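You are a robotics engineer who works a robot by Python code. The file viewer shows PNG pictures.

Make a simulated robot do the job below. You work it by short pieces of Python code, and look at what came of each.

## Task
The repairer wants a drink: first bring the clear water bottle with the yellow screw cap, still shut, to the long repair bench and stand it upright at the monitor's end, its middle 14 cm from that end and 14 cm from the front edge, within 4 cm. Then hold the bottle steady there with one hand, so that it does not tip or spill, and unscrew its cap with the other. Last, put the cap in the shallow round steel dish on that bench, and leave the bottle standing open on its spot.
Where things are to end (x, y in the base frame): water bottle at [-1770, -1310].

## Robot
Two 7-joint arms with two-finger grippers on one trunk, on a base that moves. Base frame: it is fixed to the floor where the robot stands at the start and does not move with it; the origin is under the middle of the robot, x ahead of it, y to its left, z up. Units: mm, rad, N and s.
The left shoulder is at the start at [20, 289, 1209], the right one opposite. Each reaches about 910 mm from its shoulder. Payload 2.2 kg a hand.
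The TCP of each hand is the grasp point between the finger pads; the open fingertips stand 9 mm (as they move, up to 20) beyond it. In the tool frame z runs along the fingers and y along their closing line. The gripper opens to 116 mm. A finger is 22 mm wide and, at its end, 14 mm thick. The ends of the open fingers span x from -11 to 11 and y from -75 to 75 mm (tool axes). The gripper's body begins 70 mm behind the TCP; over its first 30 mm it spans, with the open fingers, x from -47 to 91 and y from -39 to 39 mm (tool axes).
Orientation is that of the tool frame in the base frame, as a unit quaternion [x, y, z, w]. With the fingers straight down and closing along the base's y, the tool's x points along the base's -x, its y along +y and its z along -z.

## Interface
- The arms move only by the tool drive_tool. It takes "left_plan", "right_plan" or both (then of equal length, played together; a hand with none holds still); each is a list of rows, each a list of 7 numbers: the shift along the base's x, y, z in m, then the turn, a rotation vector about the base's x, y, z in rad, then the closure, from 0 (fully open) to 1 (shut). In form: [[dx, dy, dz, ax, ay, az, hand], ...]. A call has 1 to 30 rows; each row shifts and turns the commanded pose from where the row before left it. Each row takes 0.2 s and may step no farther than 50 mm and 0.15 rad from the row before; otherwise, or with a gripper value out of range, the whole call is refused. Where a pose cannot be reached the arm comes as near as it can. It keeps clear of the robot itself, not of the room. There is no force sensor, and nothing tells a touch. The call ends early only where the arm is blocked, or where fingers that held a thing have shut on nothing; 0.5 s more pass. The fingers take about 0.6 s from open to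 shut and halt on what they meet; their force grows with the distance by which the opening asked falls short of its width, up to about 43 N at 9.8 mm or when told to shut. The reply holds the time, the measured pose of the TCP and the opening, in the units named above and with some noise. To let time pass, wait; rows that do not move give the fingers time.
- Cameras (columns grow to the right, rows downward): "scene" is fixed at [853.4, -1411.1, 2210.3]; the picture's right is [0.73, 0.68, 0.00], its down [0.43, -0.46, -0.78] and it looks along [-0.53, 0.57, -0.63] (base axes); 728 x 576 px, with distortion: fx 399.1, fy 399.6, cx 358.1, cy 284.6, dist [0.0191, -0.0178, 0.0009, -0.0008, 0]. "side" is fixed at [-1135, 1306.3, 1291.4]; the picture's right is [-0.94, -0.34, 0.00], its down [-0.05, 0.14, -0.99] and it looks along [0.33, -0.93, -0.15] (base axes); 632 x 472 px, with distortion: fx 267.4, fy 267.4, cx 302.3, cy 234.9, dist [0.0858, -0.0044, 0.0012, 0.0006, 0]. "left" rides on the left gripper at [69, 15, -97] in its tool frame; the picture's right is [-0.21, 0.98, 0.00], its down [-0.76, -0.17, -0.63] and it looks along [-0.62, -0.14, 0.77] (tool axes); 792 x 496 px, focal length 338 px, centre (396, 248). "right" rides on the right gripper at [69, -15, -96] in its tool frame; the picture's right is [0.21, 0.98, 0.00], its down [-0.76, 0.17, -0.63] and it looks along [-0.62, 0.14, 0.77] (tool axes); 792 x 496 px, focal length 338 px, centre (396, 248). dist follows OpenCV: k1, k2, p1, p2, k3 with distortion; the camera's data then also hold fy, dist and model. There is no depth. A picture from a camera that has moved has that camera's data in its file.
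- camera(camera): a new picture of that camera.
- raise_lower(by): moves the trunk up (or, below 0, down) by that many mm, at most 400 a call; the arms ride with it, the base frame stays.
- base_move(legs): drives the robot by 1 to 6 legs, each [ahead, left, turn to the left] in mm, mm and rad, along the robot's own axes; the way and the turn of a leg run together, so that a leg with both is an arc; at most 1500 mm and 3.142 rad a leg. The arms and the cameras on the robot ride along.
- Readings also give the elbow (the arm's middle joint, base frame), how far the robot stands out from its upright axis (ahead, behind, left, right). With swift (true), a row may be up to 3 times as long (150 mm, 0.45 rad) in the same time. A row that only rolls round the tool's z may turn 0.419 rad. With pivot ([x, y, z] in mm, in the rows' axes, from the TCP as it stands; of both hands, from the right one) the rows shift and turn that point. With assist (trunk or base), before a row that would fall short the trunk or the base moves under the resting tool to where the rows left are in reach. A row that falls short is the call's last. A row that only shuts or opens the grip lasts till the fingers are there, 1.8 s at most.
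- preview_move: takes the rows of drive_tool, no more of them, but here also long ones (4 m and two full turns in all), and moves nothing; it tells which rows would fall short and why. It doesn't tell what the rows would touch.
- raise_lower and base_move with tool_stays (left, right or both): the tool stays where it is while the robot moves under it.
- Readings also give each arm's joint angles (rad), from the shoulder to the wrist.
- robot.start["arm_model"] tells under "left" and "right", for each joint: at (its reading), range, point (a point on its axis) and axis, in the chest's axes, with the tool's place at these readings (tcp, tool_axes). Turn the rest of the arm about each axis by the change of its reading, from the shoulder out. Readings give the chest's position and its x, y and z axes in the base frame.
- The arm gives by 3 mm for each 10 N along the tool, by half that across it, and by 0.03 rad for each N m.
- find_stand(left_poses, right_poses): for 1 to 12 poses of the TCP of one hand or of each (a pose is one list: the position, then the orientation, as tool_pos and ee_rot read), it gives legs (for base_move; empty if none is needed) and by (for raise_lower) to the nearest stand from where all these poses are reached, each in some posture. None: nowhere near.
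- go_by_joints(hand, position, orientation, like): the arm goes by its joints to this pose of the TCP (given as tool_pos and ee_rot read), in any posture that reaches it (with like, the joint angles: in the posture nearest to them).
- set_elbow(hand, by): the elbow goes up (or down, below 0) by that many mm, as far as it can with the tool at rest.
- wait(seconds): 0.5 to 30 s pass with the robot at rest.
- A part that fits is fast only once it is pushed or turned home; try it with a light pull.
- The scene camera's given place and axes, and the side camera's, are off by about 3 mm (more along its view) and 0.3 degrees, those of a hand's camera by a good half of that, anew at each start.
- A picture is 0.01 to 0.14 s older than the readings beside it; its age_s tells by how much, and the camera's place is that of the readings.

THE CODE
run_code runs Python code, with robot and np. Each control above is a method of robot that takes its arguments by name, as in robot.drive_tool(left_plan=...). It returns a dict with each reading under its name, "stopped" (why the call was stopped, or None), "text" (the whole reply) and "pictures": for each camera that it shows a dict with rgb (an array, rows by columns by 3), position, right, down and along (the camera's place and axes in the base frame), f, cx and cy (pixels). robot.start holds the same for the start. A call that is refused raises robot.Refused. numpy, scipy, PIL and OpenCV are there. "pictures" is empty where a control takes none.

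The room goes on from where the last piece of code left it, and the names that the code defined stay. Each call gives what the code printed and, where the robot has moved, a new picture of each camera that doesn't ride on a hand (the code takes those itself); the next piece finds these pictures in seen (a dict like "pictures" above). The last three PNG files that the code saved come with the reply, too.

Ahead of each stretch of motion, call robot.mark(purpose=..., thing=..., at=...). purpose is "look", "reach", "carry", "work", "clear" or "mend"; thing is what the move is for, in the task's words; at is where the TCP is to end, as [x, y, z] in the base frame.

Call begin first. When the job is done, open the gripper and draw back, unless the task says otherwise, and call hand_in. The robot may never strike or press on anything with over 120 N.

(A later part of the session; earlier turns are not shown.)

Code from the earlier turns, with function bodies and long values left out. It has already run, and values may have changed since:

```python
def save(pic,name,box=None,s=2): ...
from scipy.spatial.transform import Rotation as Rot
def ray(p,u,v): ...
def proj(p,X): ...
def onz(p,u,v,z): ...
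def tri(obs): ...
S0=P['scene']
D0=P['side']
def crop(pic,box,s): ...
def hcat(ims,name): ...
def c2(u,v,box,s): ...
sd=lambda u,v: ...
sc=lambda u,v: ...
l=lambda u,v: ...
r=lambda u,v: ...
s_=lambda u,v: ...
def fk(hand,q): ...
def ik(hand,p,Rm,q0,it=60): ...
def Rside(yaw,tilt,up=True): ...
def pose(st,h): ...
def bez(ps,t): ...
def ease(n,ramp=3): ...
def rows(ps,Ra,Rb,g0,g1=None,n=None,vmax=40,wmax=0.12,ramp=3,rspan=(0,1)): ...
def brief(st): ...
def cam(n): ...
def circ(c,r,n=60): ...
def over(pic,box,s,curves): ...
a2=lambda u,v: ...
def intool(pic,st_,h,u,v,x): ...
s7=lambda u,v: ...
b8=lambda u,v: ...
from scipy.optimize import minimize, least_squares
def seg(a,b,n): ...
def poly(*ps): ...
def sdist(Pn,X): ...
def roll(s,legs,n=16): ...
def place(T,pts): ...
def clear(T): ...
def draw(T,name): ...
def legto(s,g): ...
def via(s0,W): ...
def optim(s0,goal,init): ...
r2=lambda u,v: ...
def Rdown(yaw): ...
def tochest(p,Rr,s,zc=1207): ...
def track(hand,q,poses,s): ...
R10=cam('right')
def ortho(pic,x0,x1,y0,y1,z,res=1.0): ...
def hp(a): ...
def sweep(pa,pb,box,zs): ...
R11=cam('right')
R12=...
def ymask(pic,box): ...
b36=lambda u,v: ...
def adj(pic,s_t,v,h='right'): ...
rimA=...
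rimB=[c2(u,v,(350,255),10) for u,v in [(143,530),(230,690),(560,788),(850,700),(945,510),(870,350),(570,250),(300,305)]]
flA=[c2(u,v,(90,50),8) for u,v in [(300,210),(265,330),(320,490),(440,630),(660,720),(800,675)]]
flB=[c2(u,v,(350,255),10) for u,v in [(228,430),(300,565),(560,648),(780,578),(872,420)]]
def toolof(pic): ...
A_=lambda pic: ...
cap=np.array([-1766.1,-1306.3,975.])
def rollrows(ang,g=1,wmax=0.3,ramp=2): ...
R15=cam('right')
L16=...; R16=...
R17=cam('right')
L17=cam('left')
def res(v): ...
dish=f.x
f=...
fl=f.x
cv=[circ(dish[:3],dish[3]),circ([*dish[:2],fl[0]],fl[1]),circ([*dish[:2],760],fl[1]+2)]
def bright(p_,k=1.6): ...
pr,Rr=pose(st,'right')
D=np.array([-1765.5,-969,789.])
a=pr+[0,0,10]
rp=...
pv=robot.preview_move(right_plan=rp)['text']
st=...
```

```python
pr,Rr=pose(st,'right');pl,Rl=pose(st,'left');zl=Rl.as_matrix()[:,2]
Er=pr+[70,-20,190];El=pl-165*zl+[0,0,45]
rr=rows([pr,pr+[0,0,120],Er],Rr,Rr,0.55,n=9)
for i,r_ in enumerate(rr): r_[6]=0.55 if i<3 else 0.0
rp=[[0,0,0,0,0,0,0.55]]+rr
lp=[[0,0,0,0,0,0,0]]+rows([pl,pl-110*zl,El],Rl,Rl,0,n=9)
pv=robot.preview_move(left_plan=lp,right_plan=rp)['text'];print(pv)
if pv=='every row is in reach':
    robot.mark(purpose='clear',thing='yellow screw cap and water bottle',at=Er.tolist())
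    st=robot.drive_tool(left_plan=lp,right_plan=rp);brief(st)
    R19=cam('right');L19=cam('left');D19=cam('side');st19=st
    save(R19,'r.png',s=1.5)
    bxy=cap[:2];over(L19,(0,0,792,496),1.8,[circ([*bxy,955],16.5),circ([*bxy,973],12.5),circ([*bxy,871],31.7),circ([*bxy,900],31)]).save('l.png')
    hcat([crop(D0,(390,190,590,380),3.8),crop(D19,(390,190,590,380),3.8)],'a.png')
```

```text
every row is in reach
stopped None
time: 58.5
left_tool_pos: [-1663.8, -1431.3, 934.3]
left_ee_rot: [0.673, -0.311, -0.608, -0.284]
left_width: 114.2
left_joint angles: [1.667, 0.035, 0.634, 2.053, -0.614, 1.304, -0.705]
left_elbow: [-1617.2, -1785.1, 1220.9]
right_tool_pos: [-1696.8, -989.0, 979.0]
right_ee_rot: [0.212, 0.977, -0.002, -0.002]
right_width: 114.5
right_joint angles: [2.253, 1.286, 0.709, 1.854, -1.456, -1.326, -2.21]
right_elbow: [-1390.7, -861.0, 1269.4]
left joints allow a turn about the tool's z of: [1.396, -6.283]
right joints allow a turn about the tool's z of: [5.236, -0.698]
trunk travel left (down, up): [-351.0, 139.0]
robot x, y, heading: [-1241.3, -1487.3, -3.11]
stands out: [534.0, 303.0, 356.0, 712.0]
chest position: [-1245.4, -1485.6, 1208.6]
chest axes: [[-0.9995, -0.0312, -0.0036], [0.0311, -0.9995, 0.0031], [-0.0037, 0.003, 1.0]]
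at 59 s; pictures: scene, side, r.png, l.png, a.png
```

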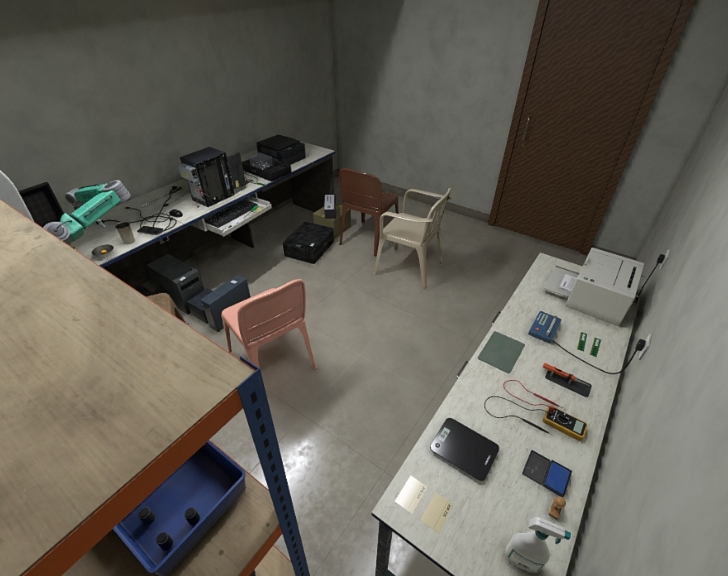

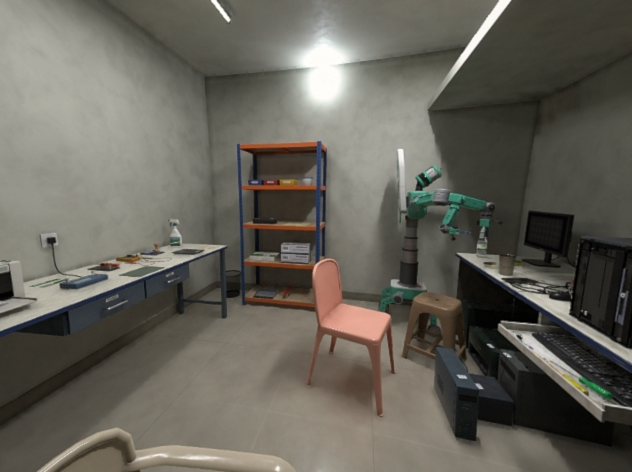

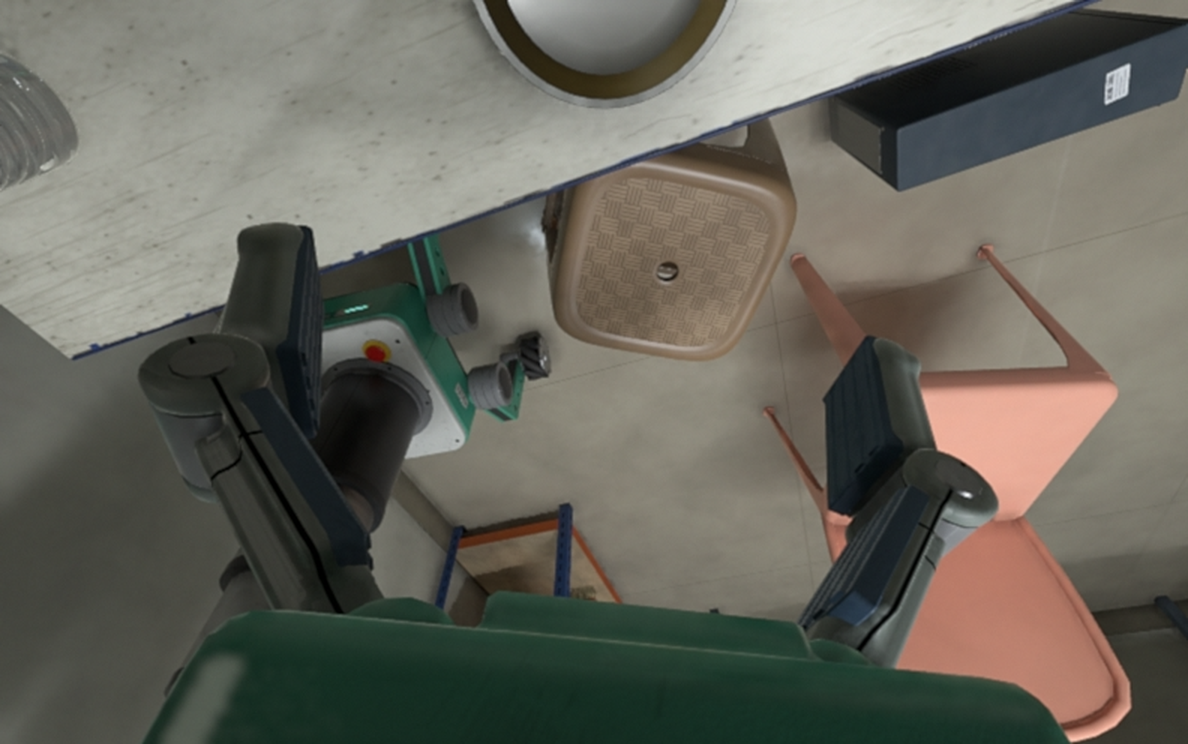

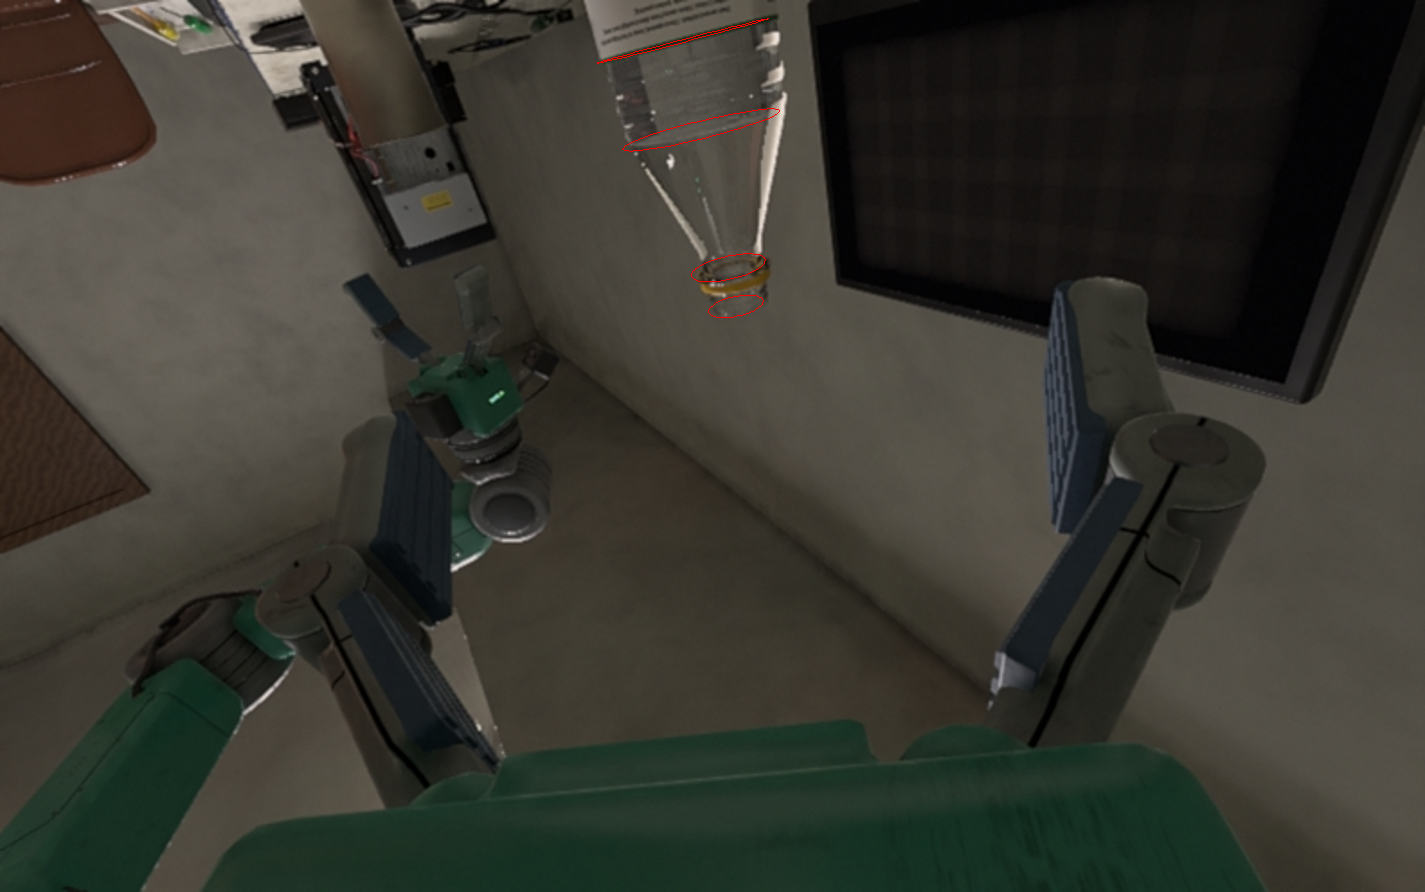

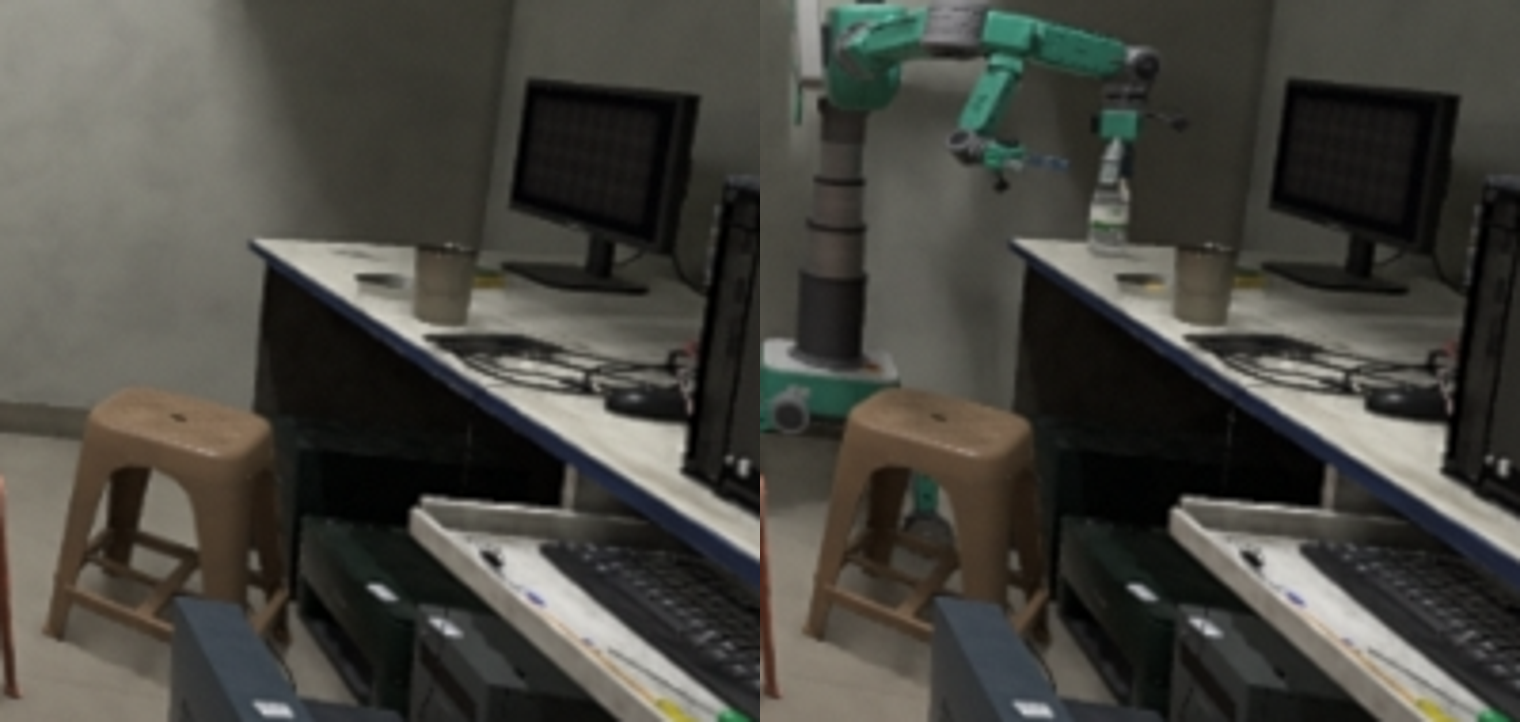

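```python
S19=cam('scene')
hcat([crop(S0,(70,205,160,275),8),crop(S19,(70,205,160,275),8)],'a.png')
hcat([crop(S0,(420,240,660,576),3),crop(S19,(420,240,660,576),3)],'b.png')
q=A_(R11);c0=onz(q,*r2(963,152),760)[:2];f1=onz(q,*r2(0,20),760)[:2];e1=onz(q,*r2(838,650),760)[:2]
def dl(a,b,p_): u=(b-a)/np.linalg.norm(b-a);d=p_-a;return abs(u[0]*d[1]-u[1]*d[0])
print('from front',dl(c0,f1,cap[:2]),'from end',dl(c0,e1,cap[:2]),'from given',np.linalg.norm(cap[:2]-[-1770,-1310]))
```

```text
from front 143.0009866899232 from end 139.1049512412514 from given 5.375872022286342
at 59 s; pictures: a.png, b.png
```

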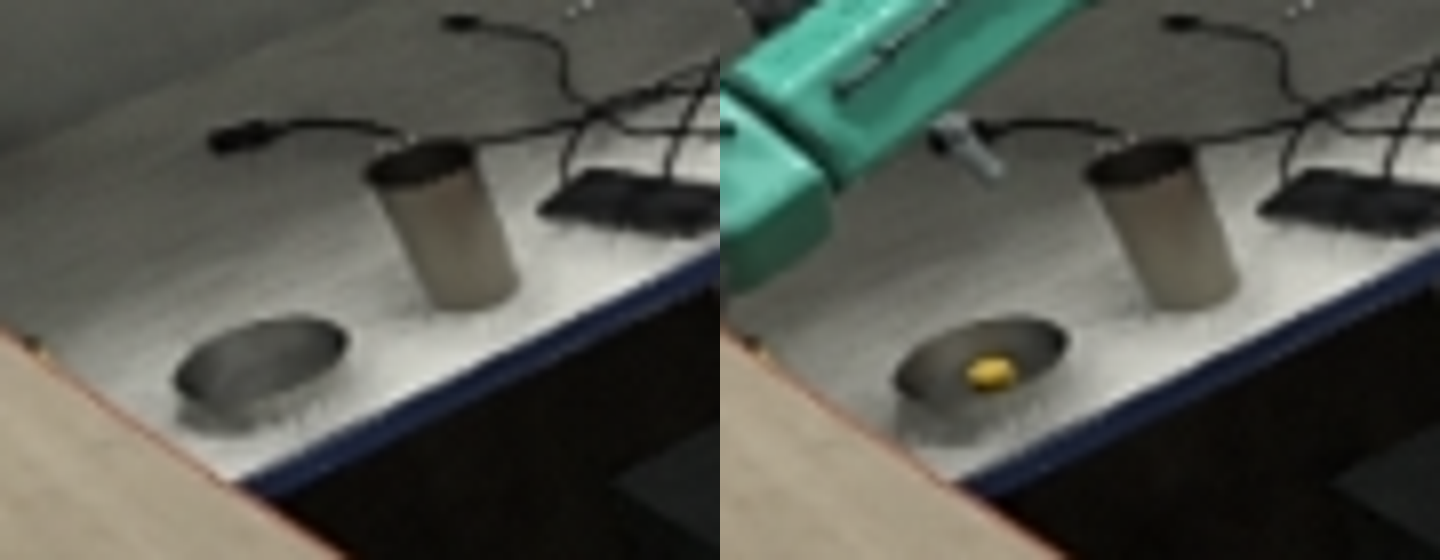

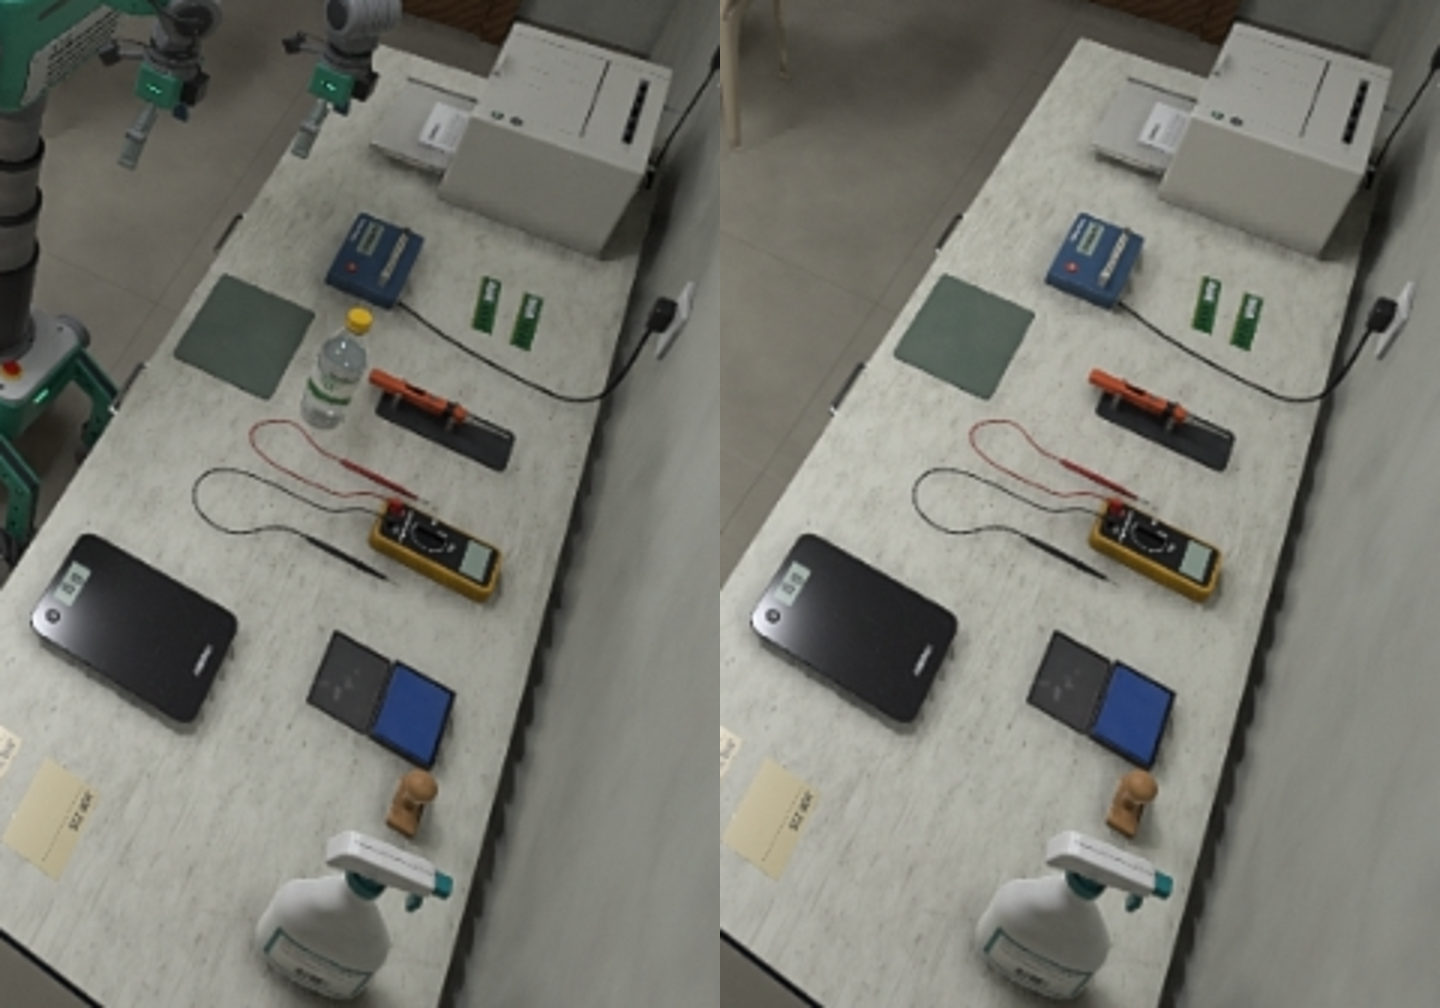

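Request:
hand_in()

```text
Handed in.
```

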